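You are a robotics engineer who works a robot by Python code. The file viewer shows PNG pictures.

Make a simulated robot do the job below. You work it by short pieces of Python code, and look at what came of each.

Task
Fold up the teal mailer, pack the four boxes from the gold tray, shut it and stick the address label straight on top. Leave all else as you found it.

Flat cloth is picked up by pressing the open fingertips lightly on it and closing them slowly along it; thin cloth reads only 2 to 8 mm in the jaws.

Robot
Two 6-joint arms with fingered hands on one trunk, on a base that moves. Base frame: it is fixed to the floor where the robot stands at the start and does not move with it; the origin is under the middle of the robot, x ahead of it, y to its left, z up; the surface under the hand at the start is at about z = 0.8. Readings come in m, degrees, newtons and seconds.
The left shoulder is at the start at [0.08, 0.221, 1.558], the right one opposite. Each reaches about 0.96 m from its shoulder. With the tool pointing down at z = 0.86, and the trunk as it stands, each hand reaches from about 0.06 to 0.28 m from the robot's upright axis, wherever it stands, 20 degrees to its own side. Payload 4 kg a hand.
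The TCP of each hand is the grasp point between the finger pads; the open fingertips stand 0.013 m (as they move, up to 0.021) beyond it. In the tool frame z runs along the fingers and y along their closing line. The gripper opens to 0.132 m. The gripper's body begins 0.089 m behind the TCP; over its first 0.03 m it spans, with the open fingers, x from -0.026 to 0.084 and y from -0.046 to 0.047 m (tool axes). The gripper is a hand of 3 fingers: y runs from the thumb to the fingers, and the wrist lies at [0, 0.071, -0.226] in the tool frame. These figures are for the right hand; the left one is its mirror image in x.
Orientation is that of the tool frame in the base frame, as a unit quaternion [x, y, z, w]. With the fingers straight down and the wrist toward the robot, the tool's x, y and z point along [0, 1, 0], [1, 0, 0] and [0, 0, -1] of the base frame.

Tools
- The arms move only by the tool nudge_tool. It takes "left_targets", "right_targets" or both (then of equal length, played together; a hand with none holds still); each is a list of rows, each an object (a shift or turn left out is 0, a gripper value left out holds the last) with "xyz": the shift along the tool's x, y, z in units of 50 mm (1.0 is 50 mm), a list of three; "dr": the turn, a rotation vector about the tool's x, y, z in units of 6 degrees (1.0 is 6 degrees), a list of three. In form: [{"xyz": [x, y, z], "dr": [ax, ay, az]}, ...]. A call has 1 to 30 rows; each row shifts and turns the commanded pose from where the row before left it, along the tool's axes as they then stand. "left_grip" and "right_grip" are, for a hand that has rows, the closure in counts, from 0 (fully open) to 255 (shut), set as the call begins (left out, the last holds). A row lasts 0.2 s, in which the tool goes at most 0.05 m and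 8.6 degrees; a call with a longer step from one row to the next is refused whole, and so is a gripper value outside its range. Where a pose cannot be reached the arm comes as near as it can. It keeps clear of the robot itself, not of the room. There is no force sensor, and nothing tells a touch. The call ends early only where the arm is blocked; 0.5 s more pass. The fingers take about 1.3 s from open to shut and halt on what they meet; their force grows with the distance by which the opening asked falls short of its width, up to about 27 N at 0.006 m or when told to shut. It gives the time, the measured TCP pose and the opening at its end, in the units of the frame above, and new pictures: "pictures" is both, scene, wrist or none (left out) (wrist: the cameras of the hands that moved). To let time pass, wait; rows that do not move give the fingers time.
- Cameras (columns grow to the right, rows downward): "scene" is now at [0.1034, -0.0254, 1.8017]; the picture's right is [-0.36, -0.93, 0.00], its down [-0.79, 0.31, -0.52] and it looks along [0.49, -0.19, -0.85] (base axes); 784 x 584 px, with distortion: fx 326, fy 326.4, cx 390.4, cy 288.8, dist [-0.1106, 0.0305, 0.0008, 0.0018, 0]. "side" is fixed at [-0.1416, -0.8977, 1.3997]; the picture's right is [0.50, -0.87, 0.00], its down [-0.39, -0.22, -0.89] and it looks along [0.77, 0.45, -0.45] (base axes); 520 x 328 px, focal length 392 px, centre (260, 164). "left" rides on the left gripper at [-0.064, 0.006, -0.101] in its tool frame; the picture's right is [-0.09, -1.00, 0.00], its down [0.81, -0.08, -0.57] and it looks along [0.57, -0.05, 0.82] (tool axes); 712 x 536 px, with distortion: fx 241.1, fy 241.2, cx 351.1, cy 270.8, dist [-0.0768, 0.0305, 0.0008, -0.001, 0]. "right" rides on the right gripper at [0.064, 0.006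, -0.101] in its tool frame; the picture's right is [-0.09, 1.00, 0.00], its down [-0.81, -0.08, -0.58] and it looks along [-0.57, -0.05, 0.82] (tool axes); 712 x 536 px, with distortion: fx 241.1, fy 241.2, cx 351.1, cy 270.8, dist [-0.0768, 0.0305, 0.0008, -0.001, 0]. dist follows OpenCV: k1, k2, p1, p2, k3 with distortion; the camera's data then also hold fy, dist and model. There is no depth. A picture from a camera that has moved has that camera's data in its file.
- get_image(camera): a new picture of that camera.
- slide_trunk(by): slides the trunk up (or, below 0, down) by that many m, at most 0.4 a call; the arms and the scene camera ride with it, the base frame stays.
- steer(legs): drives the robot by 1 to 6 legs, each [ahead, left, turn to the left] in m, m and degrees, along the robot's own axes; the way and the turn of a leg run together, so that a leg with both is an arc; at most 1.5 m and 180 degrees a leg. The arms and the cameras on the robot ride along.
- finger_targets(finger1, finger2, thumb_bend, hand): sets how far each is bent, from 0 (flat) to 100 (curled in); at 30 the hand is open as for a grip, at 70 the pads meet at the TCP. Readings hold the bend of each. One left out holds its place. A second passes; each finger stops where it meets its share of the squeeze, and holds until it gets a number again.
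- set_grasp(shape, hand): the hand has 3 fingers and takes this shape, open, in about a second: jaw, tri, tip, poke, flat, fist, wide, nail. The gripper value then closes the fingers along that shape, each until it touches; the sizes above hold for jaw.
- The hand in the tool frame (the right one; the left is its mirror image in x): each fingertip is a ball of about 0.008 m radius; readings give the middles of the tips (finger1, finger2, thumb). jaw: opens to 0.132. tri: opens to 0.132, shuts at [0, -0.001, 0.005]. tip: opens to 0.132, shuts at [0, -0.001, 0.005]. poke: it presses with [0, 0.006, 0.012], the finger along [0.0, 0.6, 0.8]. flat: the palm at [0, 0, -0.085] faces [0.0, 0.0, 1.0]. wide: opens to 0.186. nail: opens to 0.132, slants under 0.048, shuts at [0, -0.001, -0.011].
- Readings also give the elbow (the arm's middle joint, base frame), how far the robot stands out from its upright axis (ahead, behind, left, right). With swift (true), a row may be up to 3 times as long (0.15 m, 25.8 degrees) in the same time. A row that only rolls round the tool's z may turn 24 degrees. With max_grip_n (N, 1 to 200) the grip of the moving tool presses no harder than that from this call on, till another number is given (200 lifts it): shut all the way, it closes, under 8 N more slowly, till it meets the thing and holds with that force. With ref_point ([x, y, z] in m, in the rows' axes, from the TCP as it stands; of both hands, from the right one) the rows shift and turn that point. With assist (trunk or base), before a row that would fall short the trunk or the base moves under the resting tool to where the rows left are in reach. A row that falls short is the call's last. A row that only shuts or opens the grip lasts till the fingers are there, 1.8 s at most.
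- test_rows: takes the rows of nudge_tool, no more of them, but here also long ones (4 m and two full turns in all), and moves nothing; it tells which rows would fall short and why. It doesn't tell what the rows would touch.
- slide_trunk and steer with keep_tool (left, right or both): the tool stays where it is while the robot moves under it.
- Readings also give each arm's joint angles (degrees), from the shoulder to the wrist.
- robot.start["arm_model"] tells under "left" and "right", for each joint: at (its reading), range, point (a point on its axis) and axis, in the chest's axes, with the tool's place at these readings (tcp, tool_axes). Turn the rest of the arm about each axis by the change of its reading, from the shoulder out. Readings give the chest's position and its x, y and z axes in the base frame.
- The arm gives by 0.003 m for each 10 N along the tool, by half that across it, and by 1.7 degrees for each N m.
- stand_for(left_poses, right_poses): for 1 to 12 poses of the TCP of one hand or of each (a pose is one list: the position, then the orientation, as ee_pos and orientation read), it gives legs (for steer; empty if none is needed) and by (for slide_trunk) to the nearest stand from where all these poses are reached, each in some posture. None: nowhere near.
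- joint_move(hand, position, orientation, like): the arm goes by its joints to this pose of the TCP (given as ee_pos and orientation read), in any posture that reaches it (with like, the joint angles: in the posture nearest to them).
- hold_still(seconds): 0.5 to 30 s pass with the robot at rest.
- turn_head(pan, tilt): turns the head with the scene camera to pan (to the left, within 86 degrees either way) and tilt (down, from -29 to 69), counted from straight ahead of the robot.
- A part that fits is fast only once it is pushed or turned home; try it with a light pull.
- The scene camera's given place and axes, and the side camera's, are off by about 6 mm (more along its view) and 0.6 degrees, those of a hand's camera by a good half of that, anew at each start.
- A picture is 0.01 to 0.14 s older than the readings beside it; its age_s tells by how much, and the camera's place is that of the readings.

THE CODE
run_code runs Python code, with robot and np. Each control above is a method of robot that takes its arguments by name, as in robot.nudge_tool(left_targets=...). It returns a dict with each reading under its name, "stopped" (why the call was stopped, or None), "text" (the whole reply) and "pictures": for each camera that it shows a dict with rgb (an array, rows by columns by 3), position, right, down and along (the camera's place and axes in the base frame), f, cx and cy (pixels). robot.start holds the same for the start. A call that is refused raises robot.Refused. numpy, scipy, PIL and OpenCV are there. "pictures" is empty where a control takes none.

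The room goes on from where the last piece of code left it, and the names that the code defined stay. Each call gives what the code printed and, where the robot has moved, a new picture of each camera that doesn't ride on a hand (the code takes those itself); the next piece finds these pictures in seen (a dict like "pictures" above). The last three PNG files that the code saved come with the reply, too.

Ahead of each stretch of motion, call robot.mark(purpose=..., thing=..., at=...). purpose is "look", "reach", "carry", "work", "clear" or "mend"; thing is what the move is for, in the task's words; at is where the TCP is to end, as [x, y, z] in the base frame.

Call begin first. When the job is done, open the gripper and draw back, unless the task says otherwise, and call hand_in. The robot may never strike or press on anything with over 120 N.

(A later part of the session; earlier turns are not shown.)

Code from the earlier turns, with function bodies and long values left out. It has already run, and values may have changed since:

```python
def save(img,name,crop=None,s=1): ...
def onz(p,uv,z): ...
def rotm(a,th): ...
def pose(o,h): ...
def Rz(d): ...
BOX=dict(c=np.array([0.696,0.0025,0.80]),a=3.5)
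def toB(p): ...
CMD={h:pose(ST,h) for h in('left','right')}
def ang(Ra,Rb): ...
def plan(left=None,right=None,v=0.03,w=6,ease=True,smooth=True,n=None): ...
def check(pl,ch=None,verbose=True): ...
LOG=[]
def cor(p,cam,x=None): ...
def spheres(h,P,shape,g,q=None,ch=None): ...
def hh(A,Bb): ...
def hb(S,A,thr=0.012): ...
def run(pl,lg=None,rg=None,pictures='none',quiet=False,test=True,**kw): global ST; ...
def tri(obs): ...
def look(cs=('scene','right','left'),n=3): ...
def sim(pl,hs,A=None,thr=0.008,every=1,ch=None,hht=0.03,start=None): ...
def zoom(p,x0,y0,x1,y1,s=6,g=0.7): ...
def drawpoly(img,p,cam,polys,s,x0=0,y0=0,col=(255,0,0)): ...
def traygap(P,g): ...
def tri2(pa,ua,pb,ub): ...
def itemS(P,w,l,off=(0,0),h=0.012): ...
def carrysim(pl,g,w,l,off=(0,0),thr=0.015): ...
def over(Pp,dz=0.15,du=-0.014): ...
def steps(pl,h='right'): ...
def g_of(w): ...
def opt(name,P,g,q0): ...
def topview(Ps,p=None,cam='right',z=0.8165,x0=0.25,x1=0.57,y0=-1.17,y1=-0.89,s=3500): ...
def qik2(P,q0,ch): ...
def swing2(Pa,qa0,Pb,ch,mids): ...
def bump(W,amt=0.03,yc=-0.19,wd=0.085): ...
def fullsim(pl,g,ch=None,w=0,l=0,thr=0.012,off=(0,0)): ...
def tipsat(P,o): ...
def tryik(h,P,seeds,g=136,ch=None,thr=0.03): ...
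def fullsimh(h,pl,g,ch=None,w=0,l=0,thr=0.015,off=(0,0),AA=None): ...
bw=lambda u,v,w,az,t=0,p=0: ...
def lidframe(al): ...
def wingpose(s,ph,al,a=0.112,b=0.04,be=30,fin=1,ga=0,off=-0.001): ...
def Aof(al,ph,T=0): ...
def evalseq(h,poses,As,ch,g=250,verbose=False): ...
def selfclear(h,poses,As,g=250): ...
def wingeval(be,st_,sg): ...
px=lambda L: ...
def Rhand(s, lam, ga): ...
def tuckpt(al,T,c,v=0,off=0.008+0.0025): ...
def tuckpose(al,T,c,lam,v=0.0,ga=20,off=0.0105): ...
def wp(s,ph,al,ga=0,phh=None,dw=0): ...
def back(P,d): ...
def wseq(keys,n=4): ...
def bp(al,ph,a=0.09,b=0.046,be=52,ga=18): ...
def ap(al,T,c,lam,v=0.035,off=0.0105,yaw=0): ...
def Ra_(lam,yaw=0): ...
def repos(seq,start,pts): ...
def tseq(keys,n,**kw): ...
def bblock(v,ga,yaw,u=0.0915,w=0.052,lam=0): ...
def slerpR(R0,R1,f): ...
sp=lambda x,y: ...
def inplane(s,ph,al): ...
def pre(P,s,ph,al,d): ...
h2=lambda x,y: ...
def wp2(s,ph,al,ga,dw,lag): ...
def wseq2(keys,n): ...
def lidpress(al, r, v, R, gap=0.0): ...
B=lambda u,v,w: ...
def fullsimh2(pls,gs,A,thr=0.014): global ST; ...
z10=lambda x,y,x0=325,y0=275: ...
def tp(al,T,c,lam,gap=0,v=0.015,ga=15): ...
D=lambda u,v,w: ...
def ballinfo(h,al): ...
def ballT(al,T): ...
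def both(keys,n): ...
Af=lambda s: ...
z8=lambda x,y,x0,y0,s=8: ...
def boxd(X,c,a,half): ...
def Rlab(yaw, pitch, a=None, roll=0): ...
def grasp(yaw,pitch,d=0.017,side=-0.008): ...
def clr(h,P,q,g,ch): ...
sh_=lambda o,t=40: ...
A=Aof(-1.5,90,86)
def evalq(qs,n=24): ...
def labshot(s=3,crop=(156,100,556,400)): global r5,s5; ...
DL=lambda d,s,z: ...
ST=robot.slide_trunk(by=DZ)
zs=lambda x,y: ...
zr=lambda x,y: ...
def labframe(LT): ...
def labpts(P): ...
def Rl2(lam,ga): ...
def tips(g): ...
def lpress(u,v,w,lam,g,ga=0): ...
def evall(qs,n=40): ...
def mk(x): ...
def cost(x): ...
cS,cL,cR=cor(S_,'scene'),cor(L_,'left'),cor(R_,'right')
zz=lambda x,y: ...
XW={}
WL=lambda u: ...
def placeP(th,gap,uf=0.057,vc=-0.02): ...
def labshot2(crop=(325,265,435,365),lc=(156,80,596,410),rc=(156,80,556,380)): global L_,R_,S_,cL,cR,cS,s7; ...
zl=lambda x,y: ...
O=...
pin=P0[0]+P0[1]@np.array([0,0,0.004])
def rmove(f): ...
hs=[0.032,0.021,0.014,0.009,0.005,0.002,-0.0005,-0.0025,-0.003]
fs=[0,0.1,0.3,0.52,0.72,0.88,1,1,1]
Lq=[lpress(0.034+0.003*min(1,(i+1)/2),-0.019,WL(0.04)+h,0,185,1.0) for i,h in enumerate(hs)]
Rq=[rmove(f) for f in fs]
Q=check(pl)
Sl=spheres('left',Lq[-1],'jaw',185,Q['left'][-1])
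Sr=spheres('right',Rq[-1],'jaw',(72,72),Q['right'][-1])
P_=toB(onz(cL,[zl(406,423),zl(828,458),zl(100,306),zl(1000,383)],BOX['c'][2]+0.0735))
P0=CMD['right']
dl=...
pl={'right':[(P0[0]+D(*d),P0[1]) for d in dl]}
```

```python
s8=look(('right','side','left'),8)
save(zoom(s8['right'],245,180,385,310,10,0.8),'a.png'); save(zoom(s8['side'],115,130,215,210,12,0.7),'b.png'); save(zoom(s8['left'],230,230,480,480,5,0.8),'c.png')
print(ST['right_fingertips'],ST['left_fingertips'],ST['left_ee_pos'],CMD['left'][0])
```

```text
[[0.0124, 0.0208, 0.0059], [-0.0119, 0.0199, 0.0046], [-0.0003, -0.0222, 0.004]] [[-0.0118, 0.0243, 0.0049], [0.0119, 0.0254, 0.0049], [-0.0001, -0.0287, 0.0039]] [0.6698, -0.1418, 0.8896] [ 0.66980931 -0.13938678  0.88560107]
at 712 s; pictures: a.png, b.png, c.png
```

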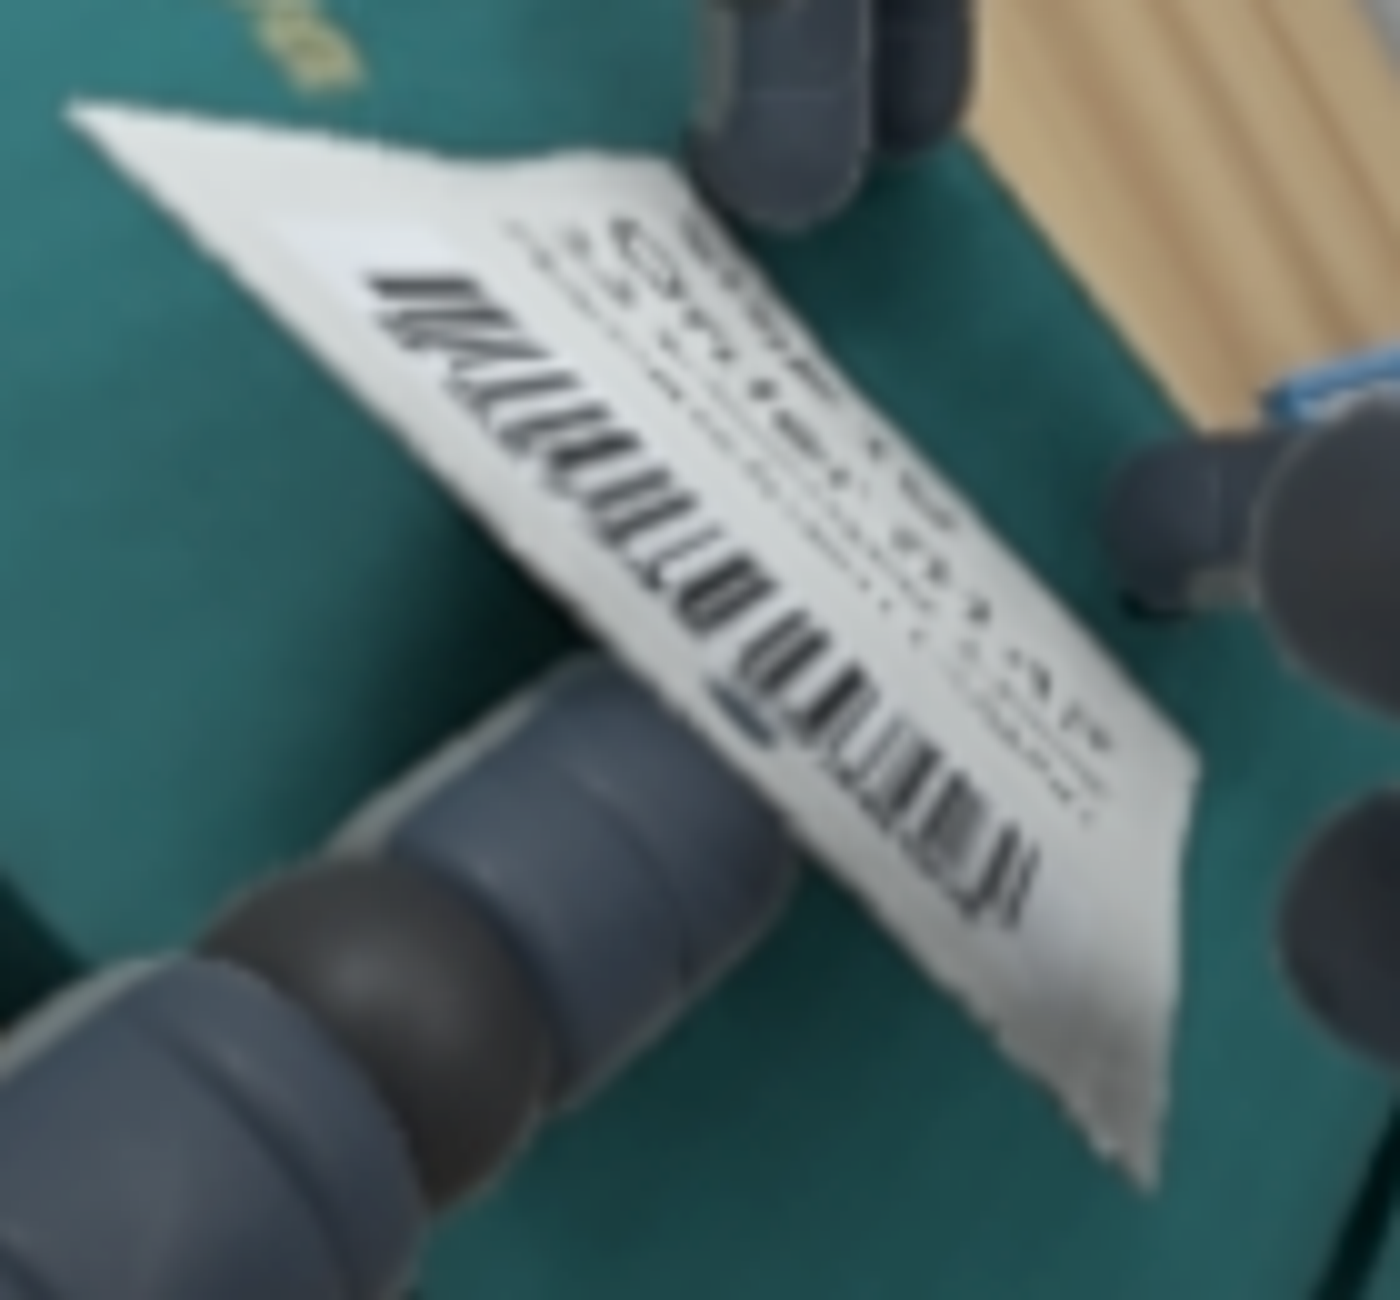

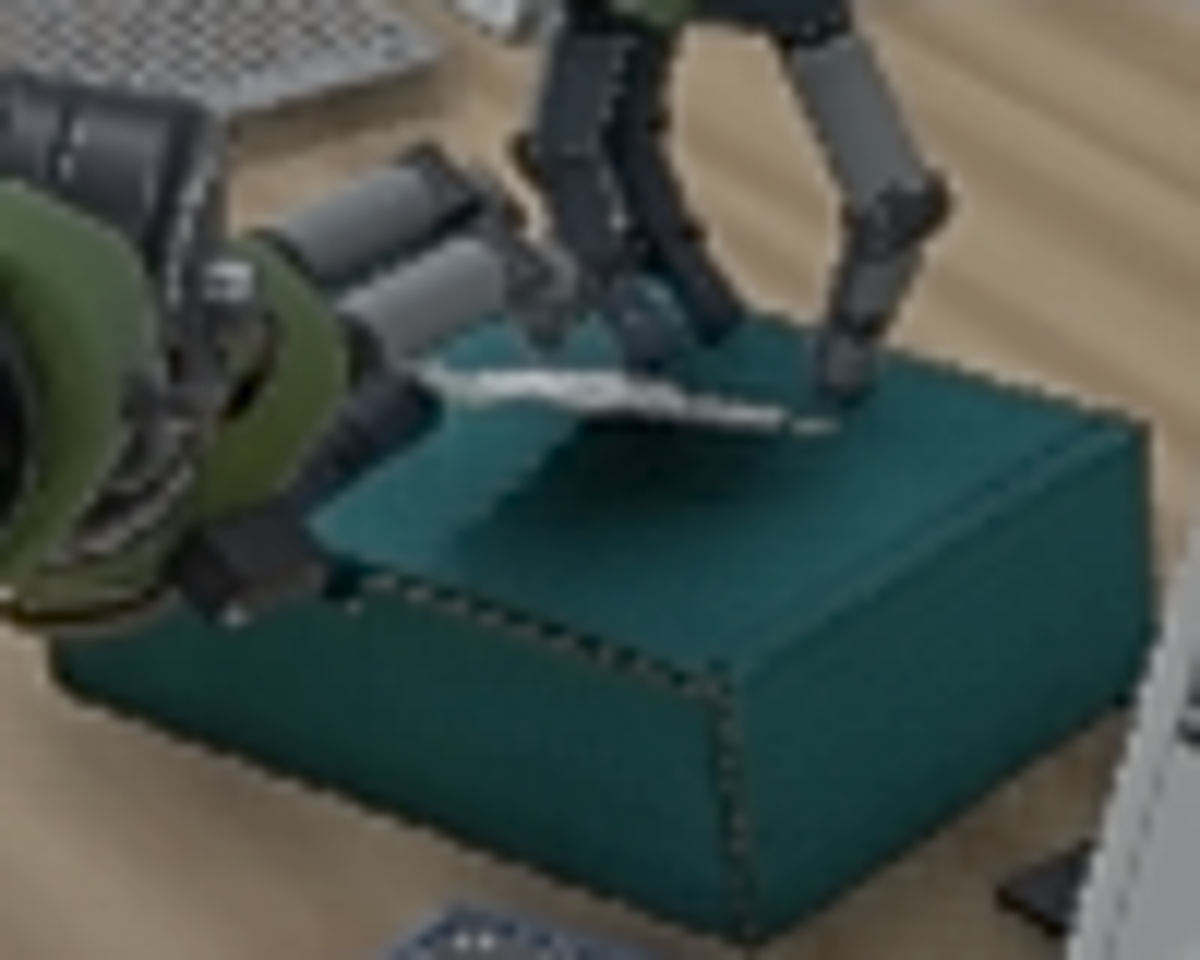

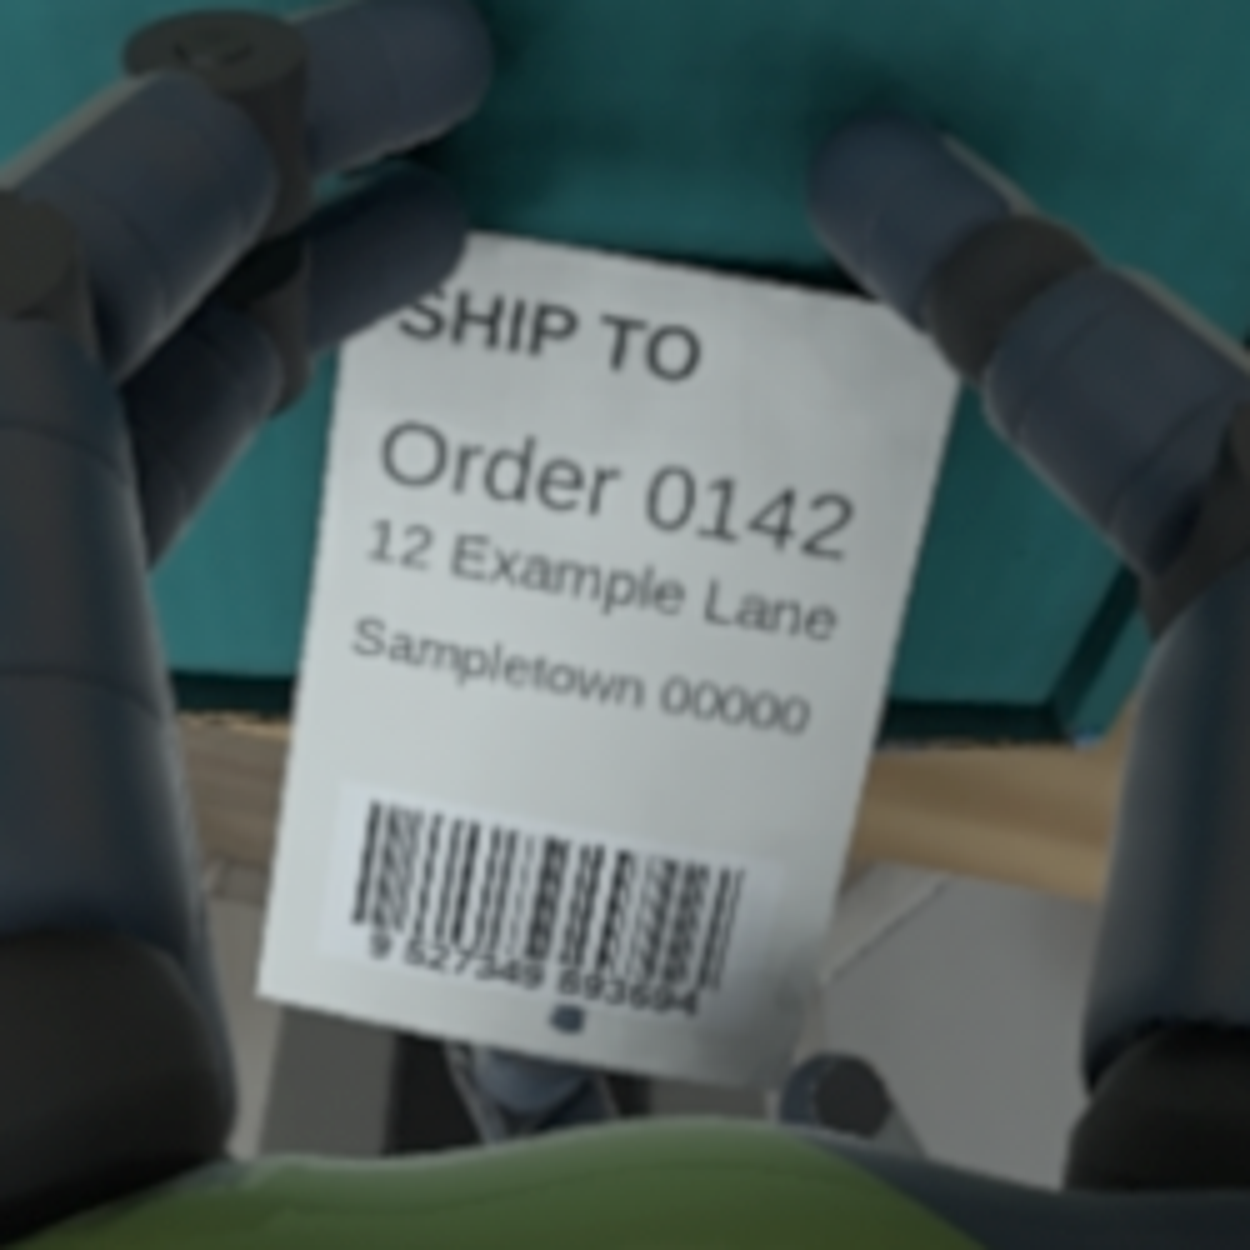

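```python
cR8,cL8=cor(s8['right'],'right'),cor(s8['left'],'left'); za=lambda x,y:z8(x,y,245,180,10); zb=lambda x,y:z8(x,y,230,230,5)
O={'FL':[(cR8,za(65,108)),(cL8,zb(257,996)),(cS,zz(420,664))],'FR':[(cR8,za(1152,1192)),(cL8,zb(783,1092))],'RL':[(cR8,za(668,160)),(cS,zz(482,393))],'RR':[(cR8,za(1200,760)),(cS,zz(746,401))],'spot':[(cR8,za(742,718)),(cL8,zb(567,1019))]}
for k,o in O.items():
    XW[k],e=tri(o); print(k,toB(XW[k]).round(4),np.round(e,1))
for h in('right','left'):
    p,R=pose(ST,h); print(h,toB(p+np.array(ST[h+'_fingertips'])@R.T).round(4).tolist())
print([round(float(np.linalg.norm(XW[a]-XW[b])),4) for a,b in(('FL','FR'),('RL','RR'),('FL','RL'),('FR','RR'))])
print(LOG[-1]['text'][:1500])
```

```text
FL [-0.0765  0.0226  0.1183] [1.3 0.6 0.2]
FR [-0.0803 -0.0531  0.1283] [1.1 0.9]
RL [0.0296 0.0114 0.0702] [0.3 0.1]
RR [ 0.0243 -0.0655  0.0779] [0. 0.]
spot [-0.0728 -0.0217  0.1218] [0.8 0.6]
right [[-0.0594, -0.035, 0.1529], [-0.0605, -0.0542, 0.138], [-0.0762, -0.0216, 0.1135]]
left [[0.0548, 0.0034, 0.0807], [0.0311, 0.0045, 0.0806], [0.0432, -0.0496, 0.0823]]
[0.0765, 0.0774, 0.1171, 0.1167]
time: 711.7
left_ee_pos: [0.6698, -0.1418, 0.8896]
left_orientation: [0.01, 1.0, -0.006, 0.003]
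left_grip_width: 0.0362
left_shape: jaw
left_bend: [60.0, 59.0, 59.0]
left_fingertips: [[-0.0118, 0.0243, 0.0049], [0.0119, 0.0254, 0.0049], [-0.0001, -0.0287, 0.0039]]
left_joint angles: [-16.9, 17.1, 0.0, 75.7, 39.3, -81.5, 103.9]
left_elbow: [0.3407, 0.036, 1.1361]
right_ee_pos: [0.5544, -0.1531, 0.9352]
right_orientation: [0.678, 0.421, 0.569, 0.201]
right_grip_width: 0.0265
right_shape: jaw
right_bend: [63.0, 63.0, 62.0]
right_fingertips: [[0.0124, 0.0208, 0.0059], [-0.0119, 0.0199, 0.0046], [-0.0003, -0.0222, 0.004]]
right_joint angles: [-36.7, -25.4, 0.0, 108.5, 11.7, -37.9, 40.2]
right_elbow: [0.0944, -0.4355, 1.1292]
right joints allow a turn about the tool's z of: [80.0, -240.0]
trunk travel left (down, up): [-0.737, 0.103]
robot x, y, heading: [0.1204, -0.1433, -0.5]
stands out: [0.639, 0.29, 0.31, 0.37]
chest position: [0.1213, -0.1413, 1.4832]
chest axes: [[1.0, -0.0083, -0.0007], [0.0083, 1.0, 0.0004], [0.0007, -0.0004, 1.0]]
head pan, tilt: [-0.1, 59.9]
at 712 s; pictures: none, as the robot has not moved
```

```python
pr_,Rr_=pose(ST,'right'); LT4={k:(XW[k]-pr_)@Rr_ for k in('FL','RL','RR','FR')}
def labframe(L4):
    tv=L4['RL']-L4['RR']+L4['FL']-L4['FR']; a=L4['RL']-L4['FL']+L4['RR']-L4['FR']; a/=np.linalg.norm(a); tv-=a*(a@tv); tv/=np.linalg.norm(tv)
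    return (L4['RL']+L4['RR'])/2,np.c_[a,tv,np.cross(a,tv)]
LT=LT4; o,F=labframe(LT); print((Rz(-BOX['a'])@Rr_@F).round(3))
for th in(25,22,19):
    P=placeP(th,0.003); S=spheres('right',P,'jaw',(63,62)); print(th,toB(P[0]).round(4),round(ang(P[1],Rr_),1),sh_(hb(S,A,0.02)),toB(P[0]+P[1]@np.array([0,-0.022,0.004])).round(4))
P0=CMD['right']; Pn_=placeP(24,0.004)
Pmid=((P0[0]+Pn_[0])/2+[0,0,0.006],slerpR(P0[1],Pn_[1],0.6))
Lup=(CMD['left'][0]+[0,0,0.045],CMD['left'][1])
rr=plan(right=[Pmid,Pn_],n=6)['right']; ll=plan(left=[Lup],n=3)['left']
pl={'right':[(P0[0]+[0,0,0.0005],P0[1]),(P0[0]+[0,0,0.003],P0[1])]+rr,'left':ll+[Lup]*5}
Q=check(pl)
for i in range(8):
    Sl=spheres('left',pl['left'][i],'jaw',185,Q['left'][i]); Sr=spheres('right',pl['right'][i],'jaw',(63,62),Q['right'][i]); Lp=labpts(pl['right'][i])
    print(i,hh(Sl,Sr),hh(Sl,(Lp,np.zeros(len(Lp)),['lab']*len(Lp))),sh_(hb(Sr,A,0.015)),toB(Lp)[:,2].min().round(4))
```

```text
[[ 0.901  0.057  0.43 ]
 [-0.101  0.992  0.079]
 [-0.421 -0.115  0.9  ]]
25 [-0.0415 -0.0398  0.1302] 7.4 {} [-0.0463 -0.0249  0.1142]
22 [-0.0443 -0.0398  0.125 ] 8.1 {F: (19, th1)} [-0.0482 -0.0249  0.1088]
19 [-0.0468 -0.0398  0.1196] 9.7 {F: (12, th1), L: (16, th1), T: (16, th1)} [-0.0499 -0.0249  0.1032]
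right rows 8 min margin 39 max err 0.0001 max joint step 5 end q [-25. -22.   0. 103.  36. -38.  13.]
left rows 8 min margin 28 max err 0.0001 max joint step 3 end q [-16.  18.   0.  81.  39. -87. 108.]
0 (0.0795, 'palm', 'f12') (0.0131, 'f22', 'lab') {} 0.069
1 (0.0832, 'th1', 'f22') (0.0233, 'f22', 'lab') {} 0.0715
2 (0.0808, 'th1', 'f22') (0.0354, 'f22', 'lab') {} 0.0721
3 (0.0767, 'th1', 'f22') (0.0308, 'f22', 'lab') {} 0.0755
4 (0.0716, 'th1', 'f22') (0.0267, 'f22', 'lab') {} 0.078
5 (0.0659, 'th1', 'f22') (0.0238, 'f22', 'lab') {} 0.0792
6 (0.0601, 'th1', 'f22') (0.0233, 'f22', 'lab') {} 0.0779
7 (0.0557, 'th1', 'f22') (0.0231, 'f22', 'lab') {} 0.0759
at 712 s; pictures: none, as the robot has not moved
```

```python
Pn_=placeP(21.5,0.003)
Pmid=((P0[0]+Pn_[0])/2+[0,0,0.007],slerpR(P0[1],Pn_[1],0.6))
rr=plan(right=[Pmid,Pn_],n=6)['right']
pl={'right':[(P0[0]+[0,0,0.0005],P0[1]),(P0[0]+[0,0,0.003],P0[1])]+rr,'left':ll+[Lup]*5}
robot.mark(purpose='mend',thing='address label',at=[float(x) for x in Pn_[0]])
run(pl); labshot2(lc=(156,130,596,460))
```

```text
right box [-0.0461 -0.0413  0.1267] err mm [-1.4 -1.5  2.5] deg 0.3 w 0.0268 bend [63.0, 63.0, 61.0]
left box [ 0.0433 -0.0191  0.1286] err mm [ 0.3 -0.7  1.7] deg 0.0 w 0.0368 bend [58.0, 59.0, 59.0]
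at 714 s; pictures: scene, side, a.png, b.png, c.png
```

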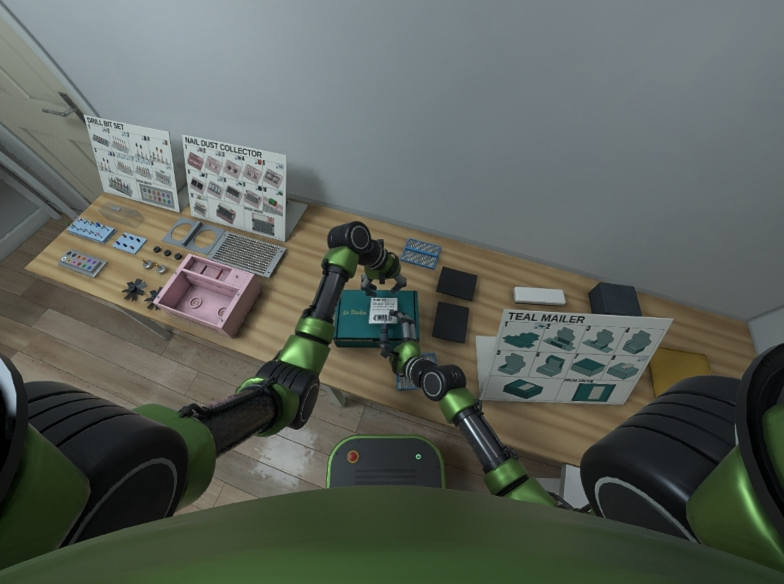

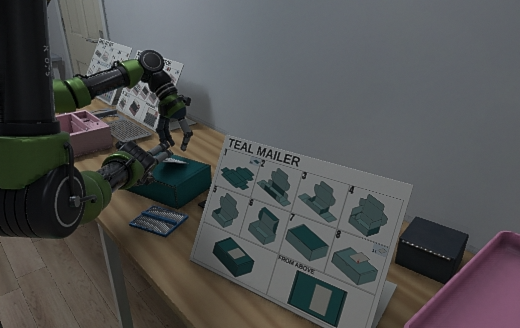

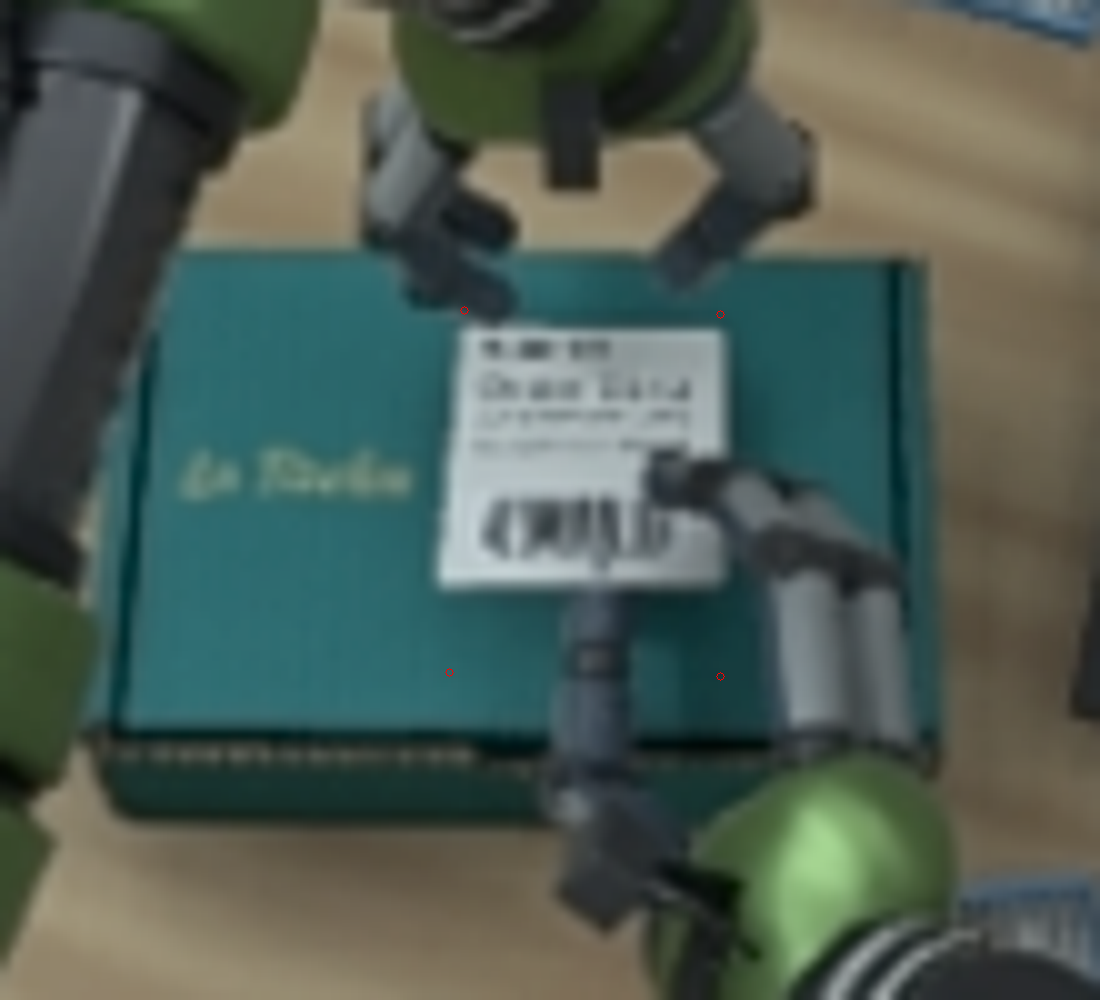

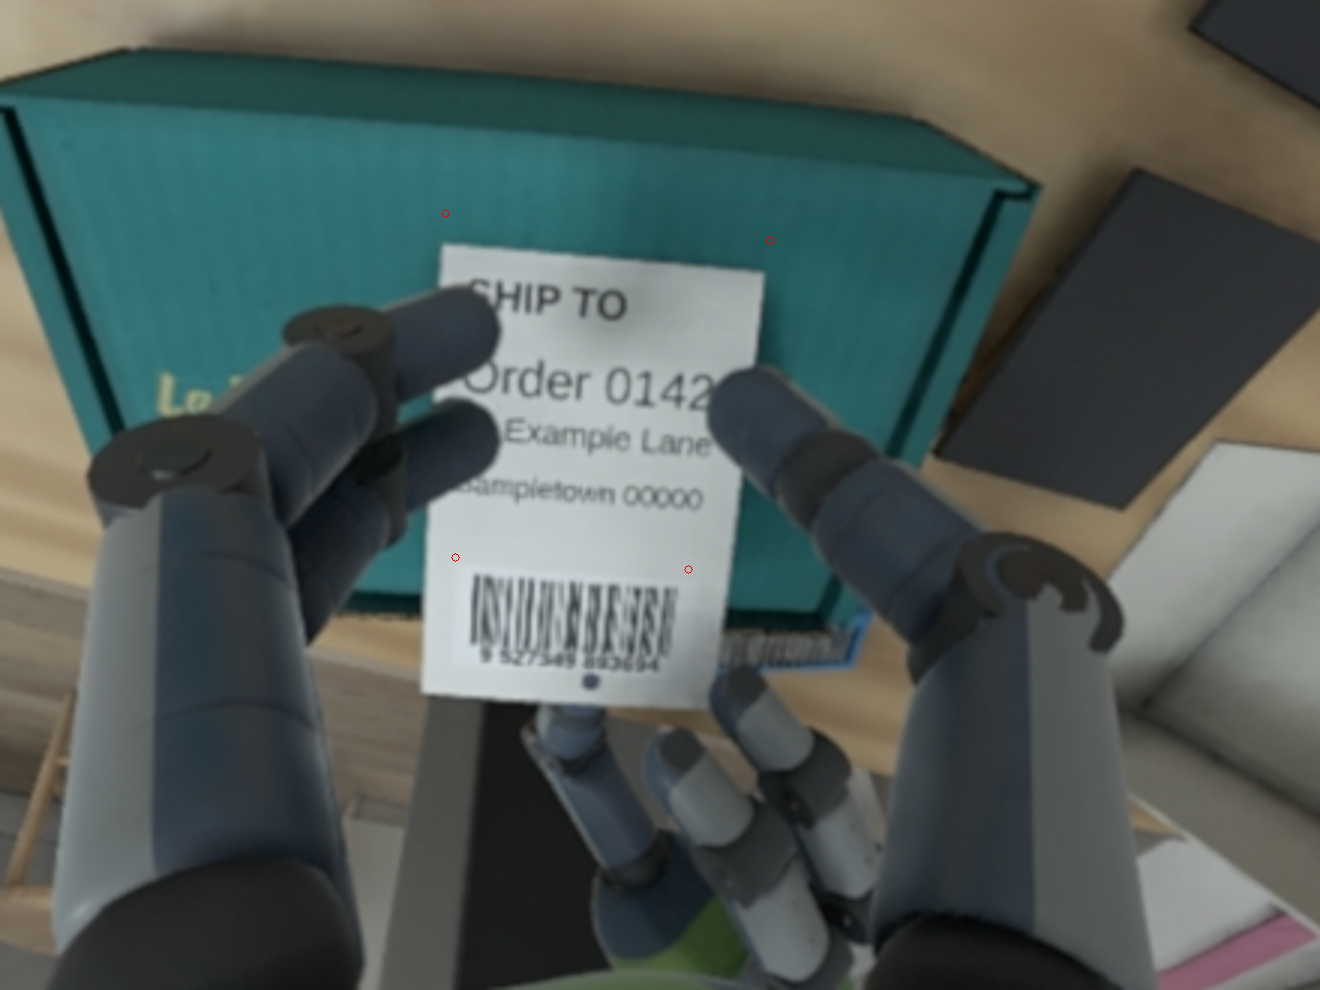

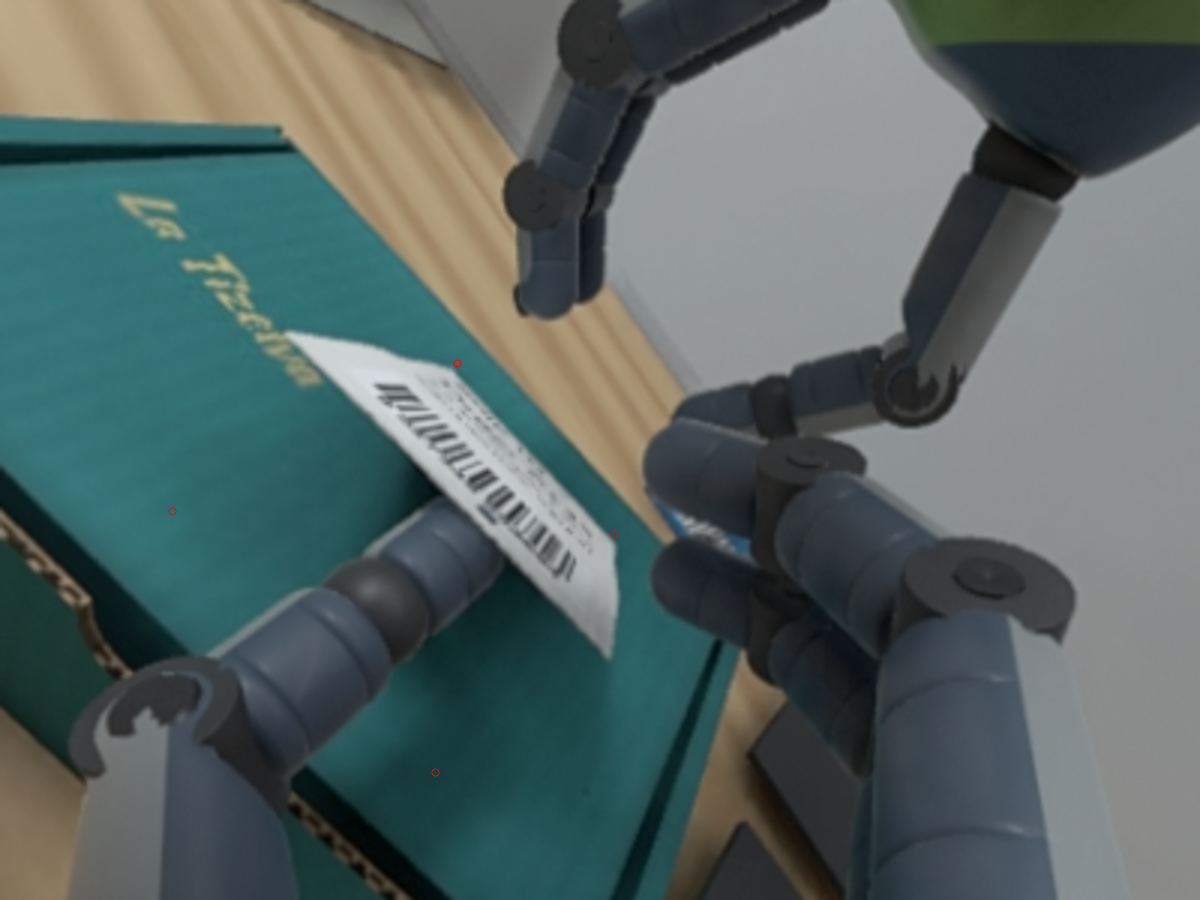

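```python
zl2=lambda x,y:z8(x,y,156,130,3)
O={'FL':[(cR,zl(286,332)),(cL,zl2(422,692)),(cS,zz(439,584))],'FR':[(cR,zl(611,659)),(cS,zz(724,582))],'RL':[(cR,zl(449,370)),(cL,zl2(442,243)),(cS,zz(464,327))],'RR':[(cR,zl(616,544)),(cL,zl2(765,273)),(cS,zz(724,329))],'spot':[(cR,zl(490,517)),(cL,zl2(591,681))]}
for k,o in O.items():
    XW[k],e=tri(o); print(k,toB(XW[k]).round(4),np.round(e,1))
print([round(float(np.linalg.norm(XW[a]-XW[b])),4) for a,b in(('FL','FR'),('RL','RR'),('FL','RL'),('FR','RR'))])
for h in('right','left'):
    p,R=pose(ST,h); print(h,toB(p+np.array(ST[h+'_fingertips'])@R.T).round(4).tolist())
s8=look(('right','side'),8)
save(zoom(s8['right'],245,180,385,310,10,0.8),'a.png'); save(zoom(s8['side'],115,130,215,210,12,0.7),'b.png')
```

```text
FL [-0.0536  0.0186  0.1204] [2.5 1.6 0.1]
FR [-0.0524 -0.0586  0.1214] [2.  0.4]
RL [0.0503 0.0177 0.0725] [1.  1.4 0.1]
RR [ 0.0497 -0.0592  0.0744] [1.  1.5 0.2]
spot [-0.048  -0.0257  0.1195] [2.7 1.8]
[0.0772, 0.0769, 0.1144, 0.1124]
right [[-0.0349, -0.0433, 0.1488], [-0.0337, -0.0607, 0.1318], [-0.0502, -0.0263, 0.1102]]
left [[0.0558, 0.0073, 0.1217], [0.0314, 0.0062, 0.1232], [0.0434, -0.0479, 0.1252]]
at 714 s; pictures: a.png, b.png
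```

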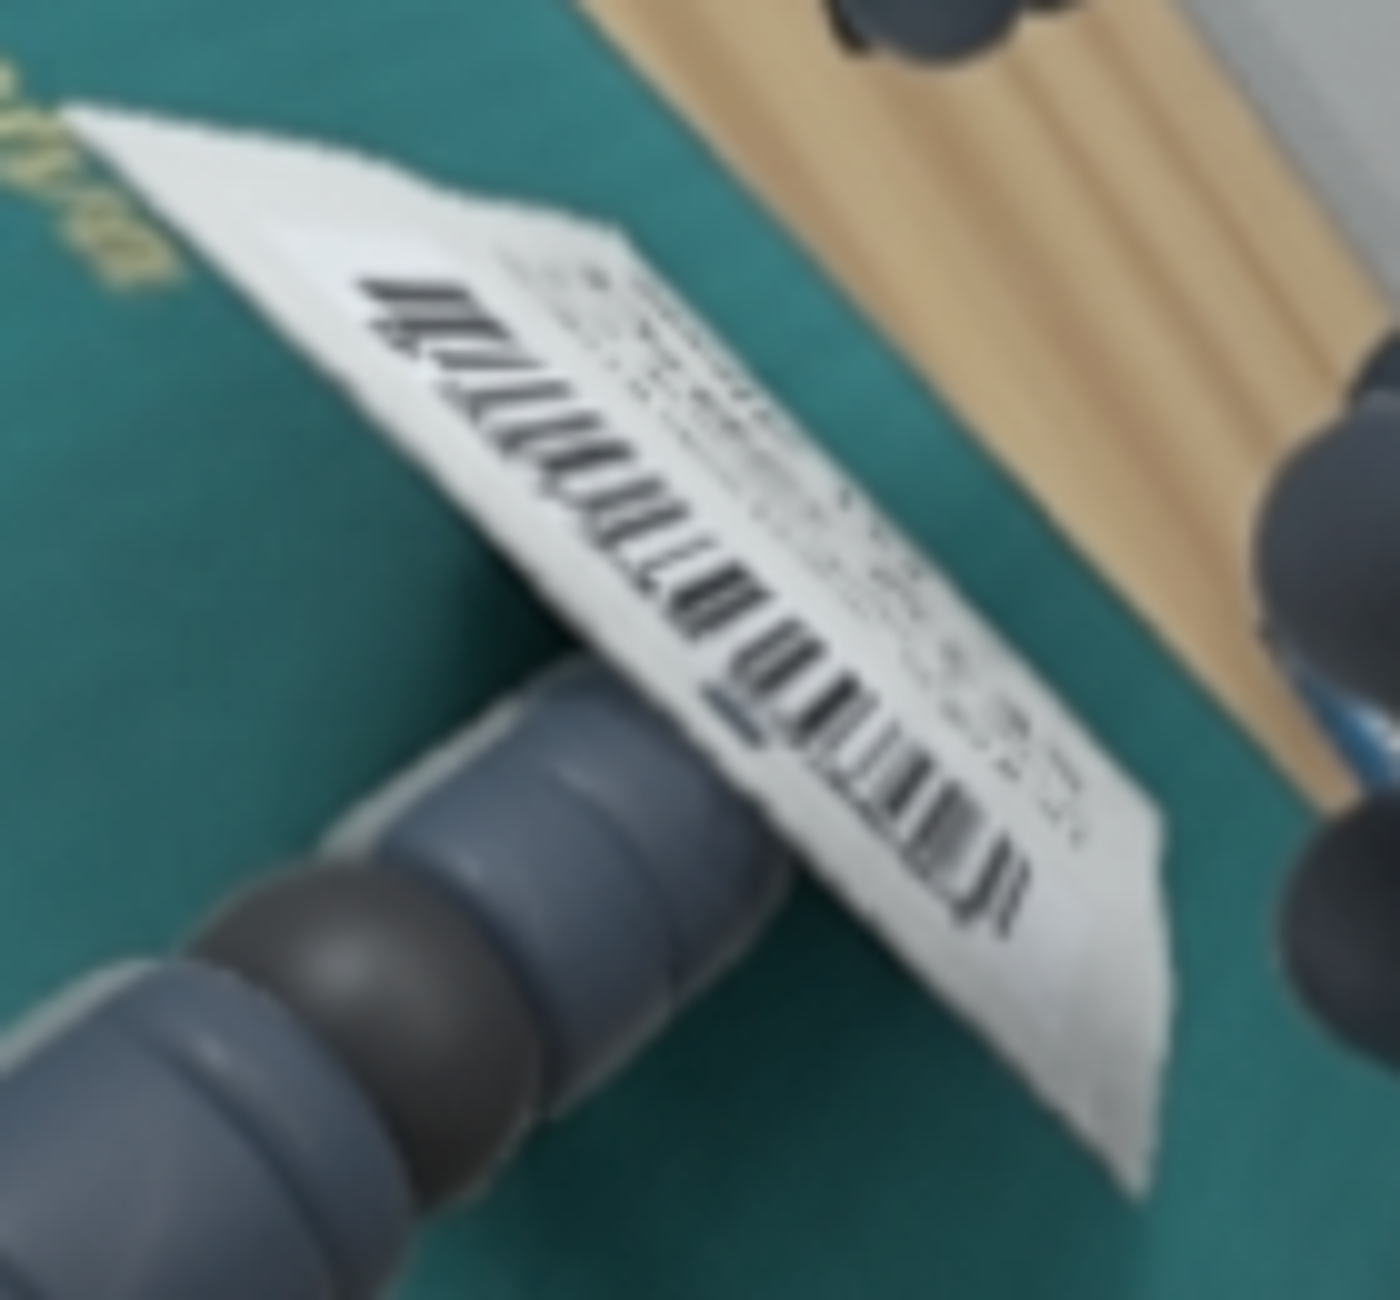

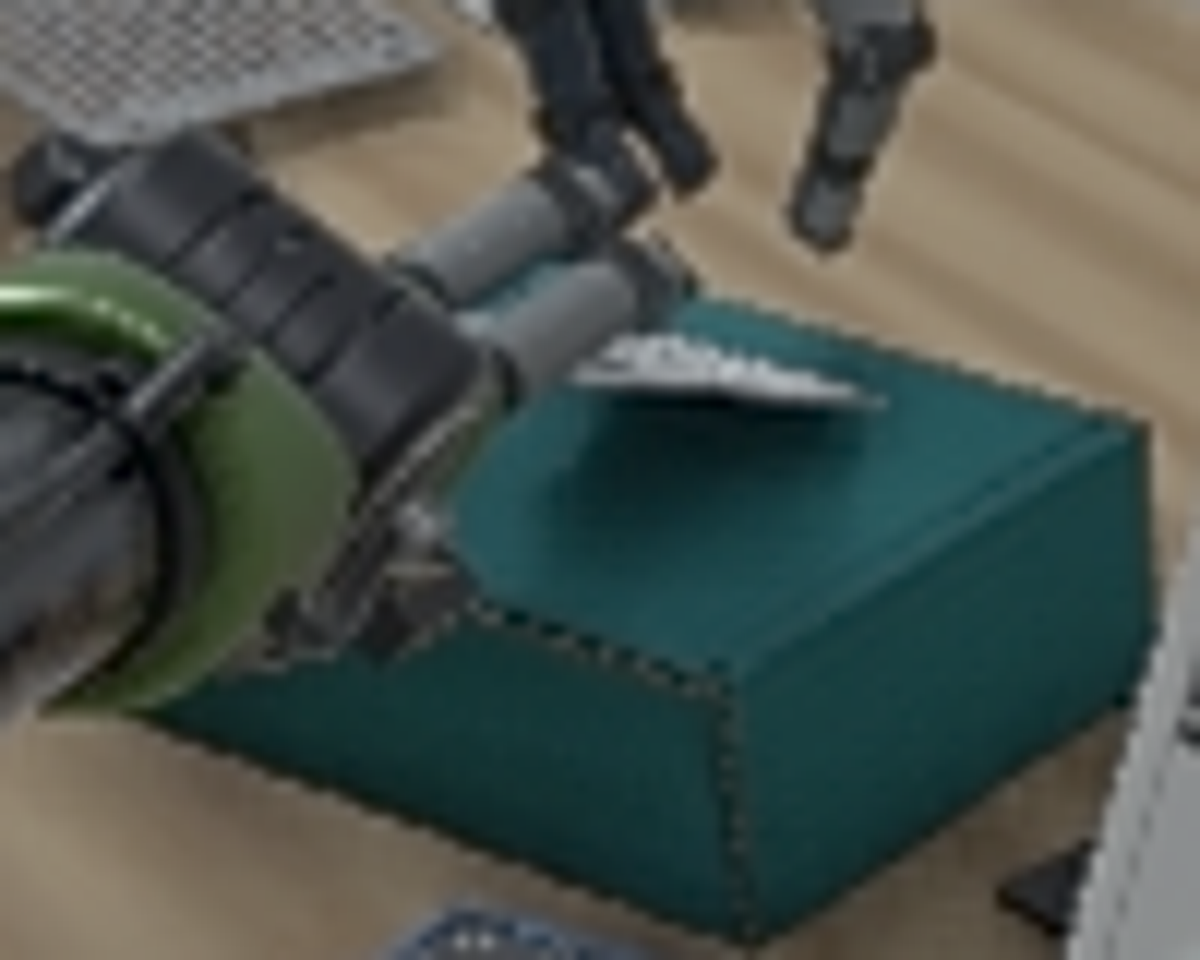

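```python
PA=CMD['right']; pm,Rm=pose(ST,'right'); TH0=np.array(ST['right_fingertips'][2])
spotT=(XW['spot']-pm)@Rm; print(spotT.round(4),TH0)
errR=pm-PA[0]
def rollP(u,w,dp,v=-0.0255):
    R=Rz(BOX['a'])@rotm((0,1,0),np.radians(dp))@Rz(-BOX['a'])@PA[1]
    return (B(u,v,w)-R@spotT-errR*0.7,R)
ks=[(-0.0465,0.1165,4),(-0.045,0.1135,8),(-0.0435,0.1105,12),(-0.0425,0.108,16),(-0.042,0.107,18),(-0.042,0.107,18),(-0.042,0.107,18),(-0.042,0.107,18),(-0.042,0.107,18),(-0.042,0.107,18)]
hs=[0.036,0.026,0.016,0.008,0.002,-0.002,-0.004,-0.0045,-0.0045,-0.0045]
Rq=[rollP(*k) for k in ks]; Lq=[lpress(0.031,-0.0185,WL(0.04)+h,0,185,-1.0) for h in hs]
pl={'left':Lq,'right':Rq}; print(toB(tips(185)@Lq[-1][1].T+Lq[-1][0]).round(4).tolist())
Q=check(pl)
for i in(0,2,4,9):
    Sl=spheres('left',Lq[i],'jaw',185,Q['left'][i]); Sr=spheres('right',Rq[i],'jaw',(63,62),Q['right'][i]); print(hh(Sl,Sr),sh_(hb(Sr,A,0.025)))
robot.mark(purpose='work',thing='address label',at=[float(x) for x in Lq[-1][0]])
run(pl); labshot2(lc=(156,130,596,460)); print(ST['left_fingertips'])
```

```text
[ 0.0066 -0.0153  0.0044] [ 0.     -0.0223  0.0038]
[[0.025, 0.0081, 0.0749], [0.049, 0.0081, 0.0749], [0.037, -0.0451, 0.075]]
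left rows 10 min margin 28 max err 0.0002 max joint step 2 end q [-17.  17.   0.  75.  38. -81. 104.]
right rows 10 min margin 42 max err 0.0000 max joint step 5 end q [-22. -18.   0. 105.  35. -57.  24.]
(0.0503, 'th1', 'f22') {F: (18, th1), L: (21, th1), T: (21, th1)}
(0.0449, 'th1', 'f22') {F: (17, th1), L: (19, th1), T: (19, th1)}
(0.0428, 'th1', 'f22') {F: (18, th1), L: (19, th2), T: (19, th1)}
(0.0429, 'th1', 'f22') {F: (18, th1), L: (19, th2), T: (19, th1)}
left box [ 0.0363 -0.0188  0.0857] err mm [-0.7 -0.7  6.2] deg 0.4 w 0.0369 bend [58.0, 59.0, 59.0]
right box [-0.0391 -0.0397  0.1143] err mm [-2.   0.3  2.8] deg 0.2 w 0.0253 bend [63.0, 63.0, 62.0]
[[-0.0119, 0.0274, 0.005], [0.0119, 0.0254, 0.0049], [0.0003, -0.0271, 0.0041]]
at 716 s; pictures: scene, side, a.png, b.png, c.png
```

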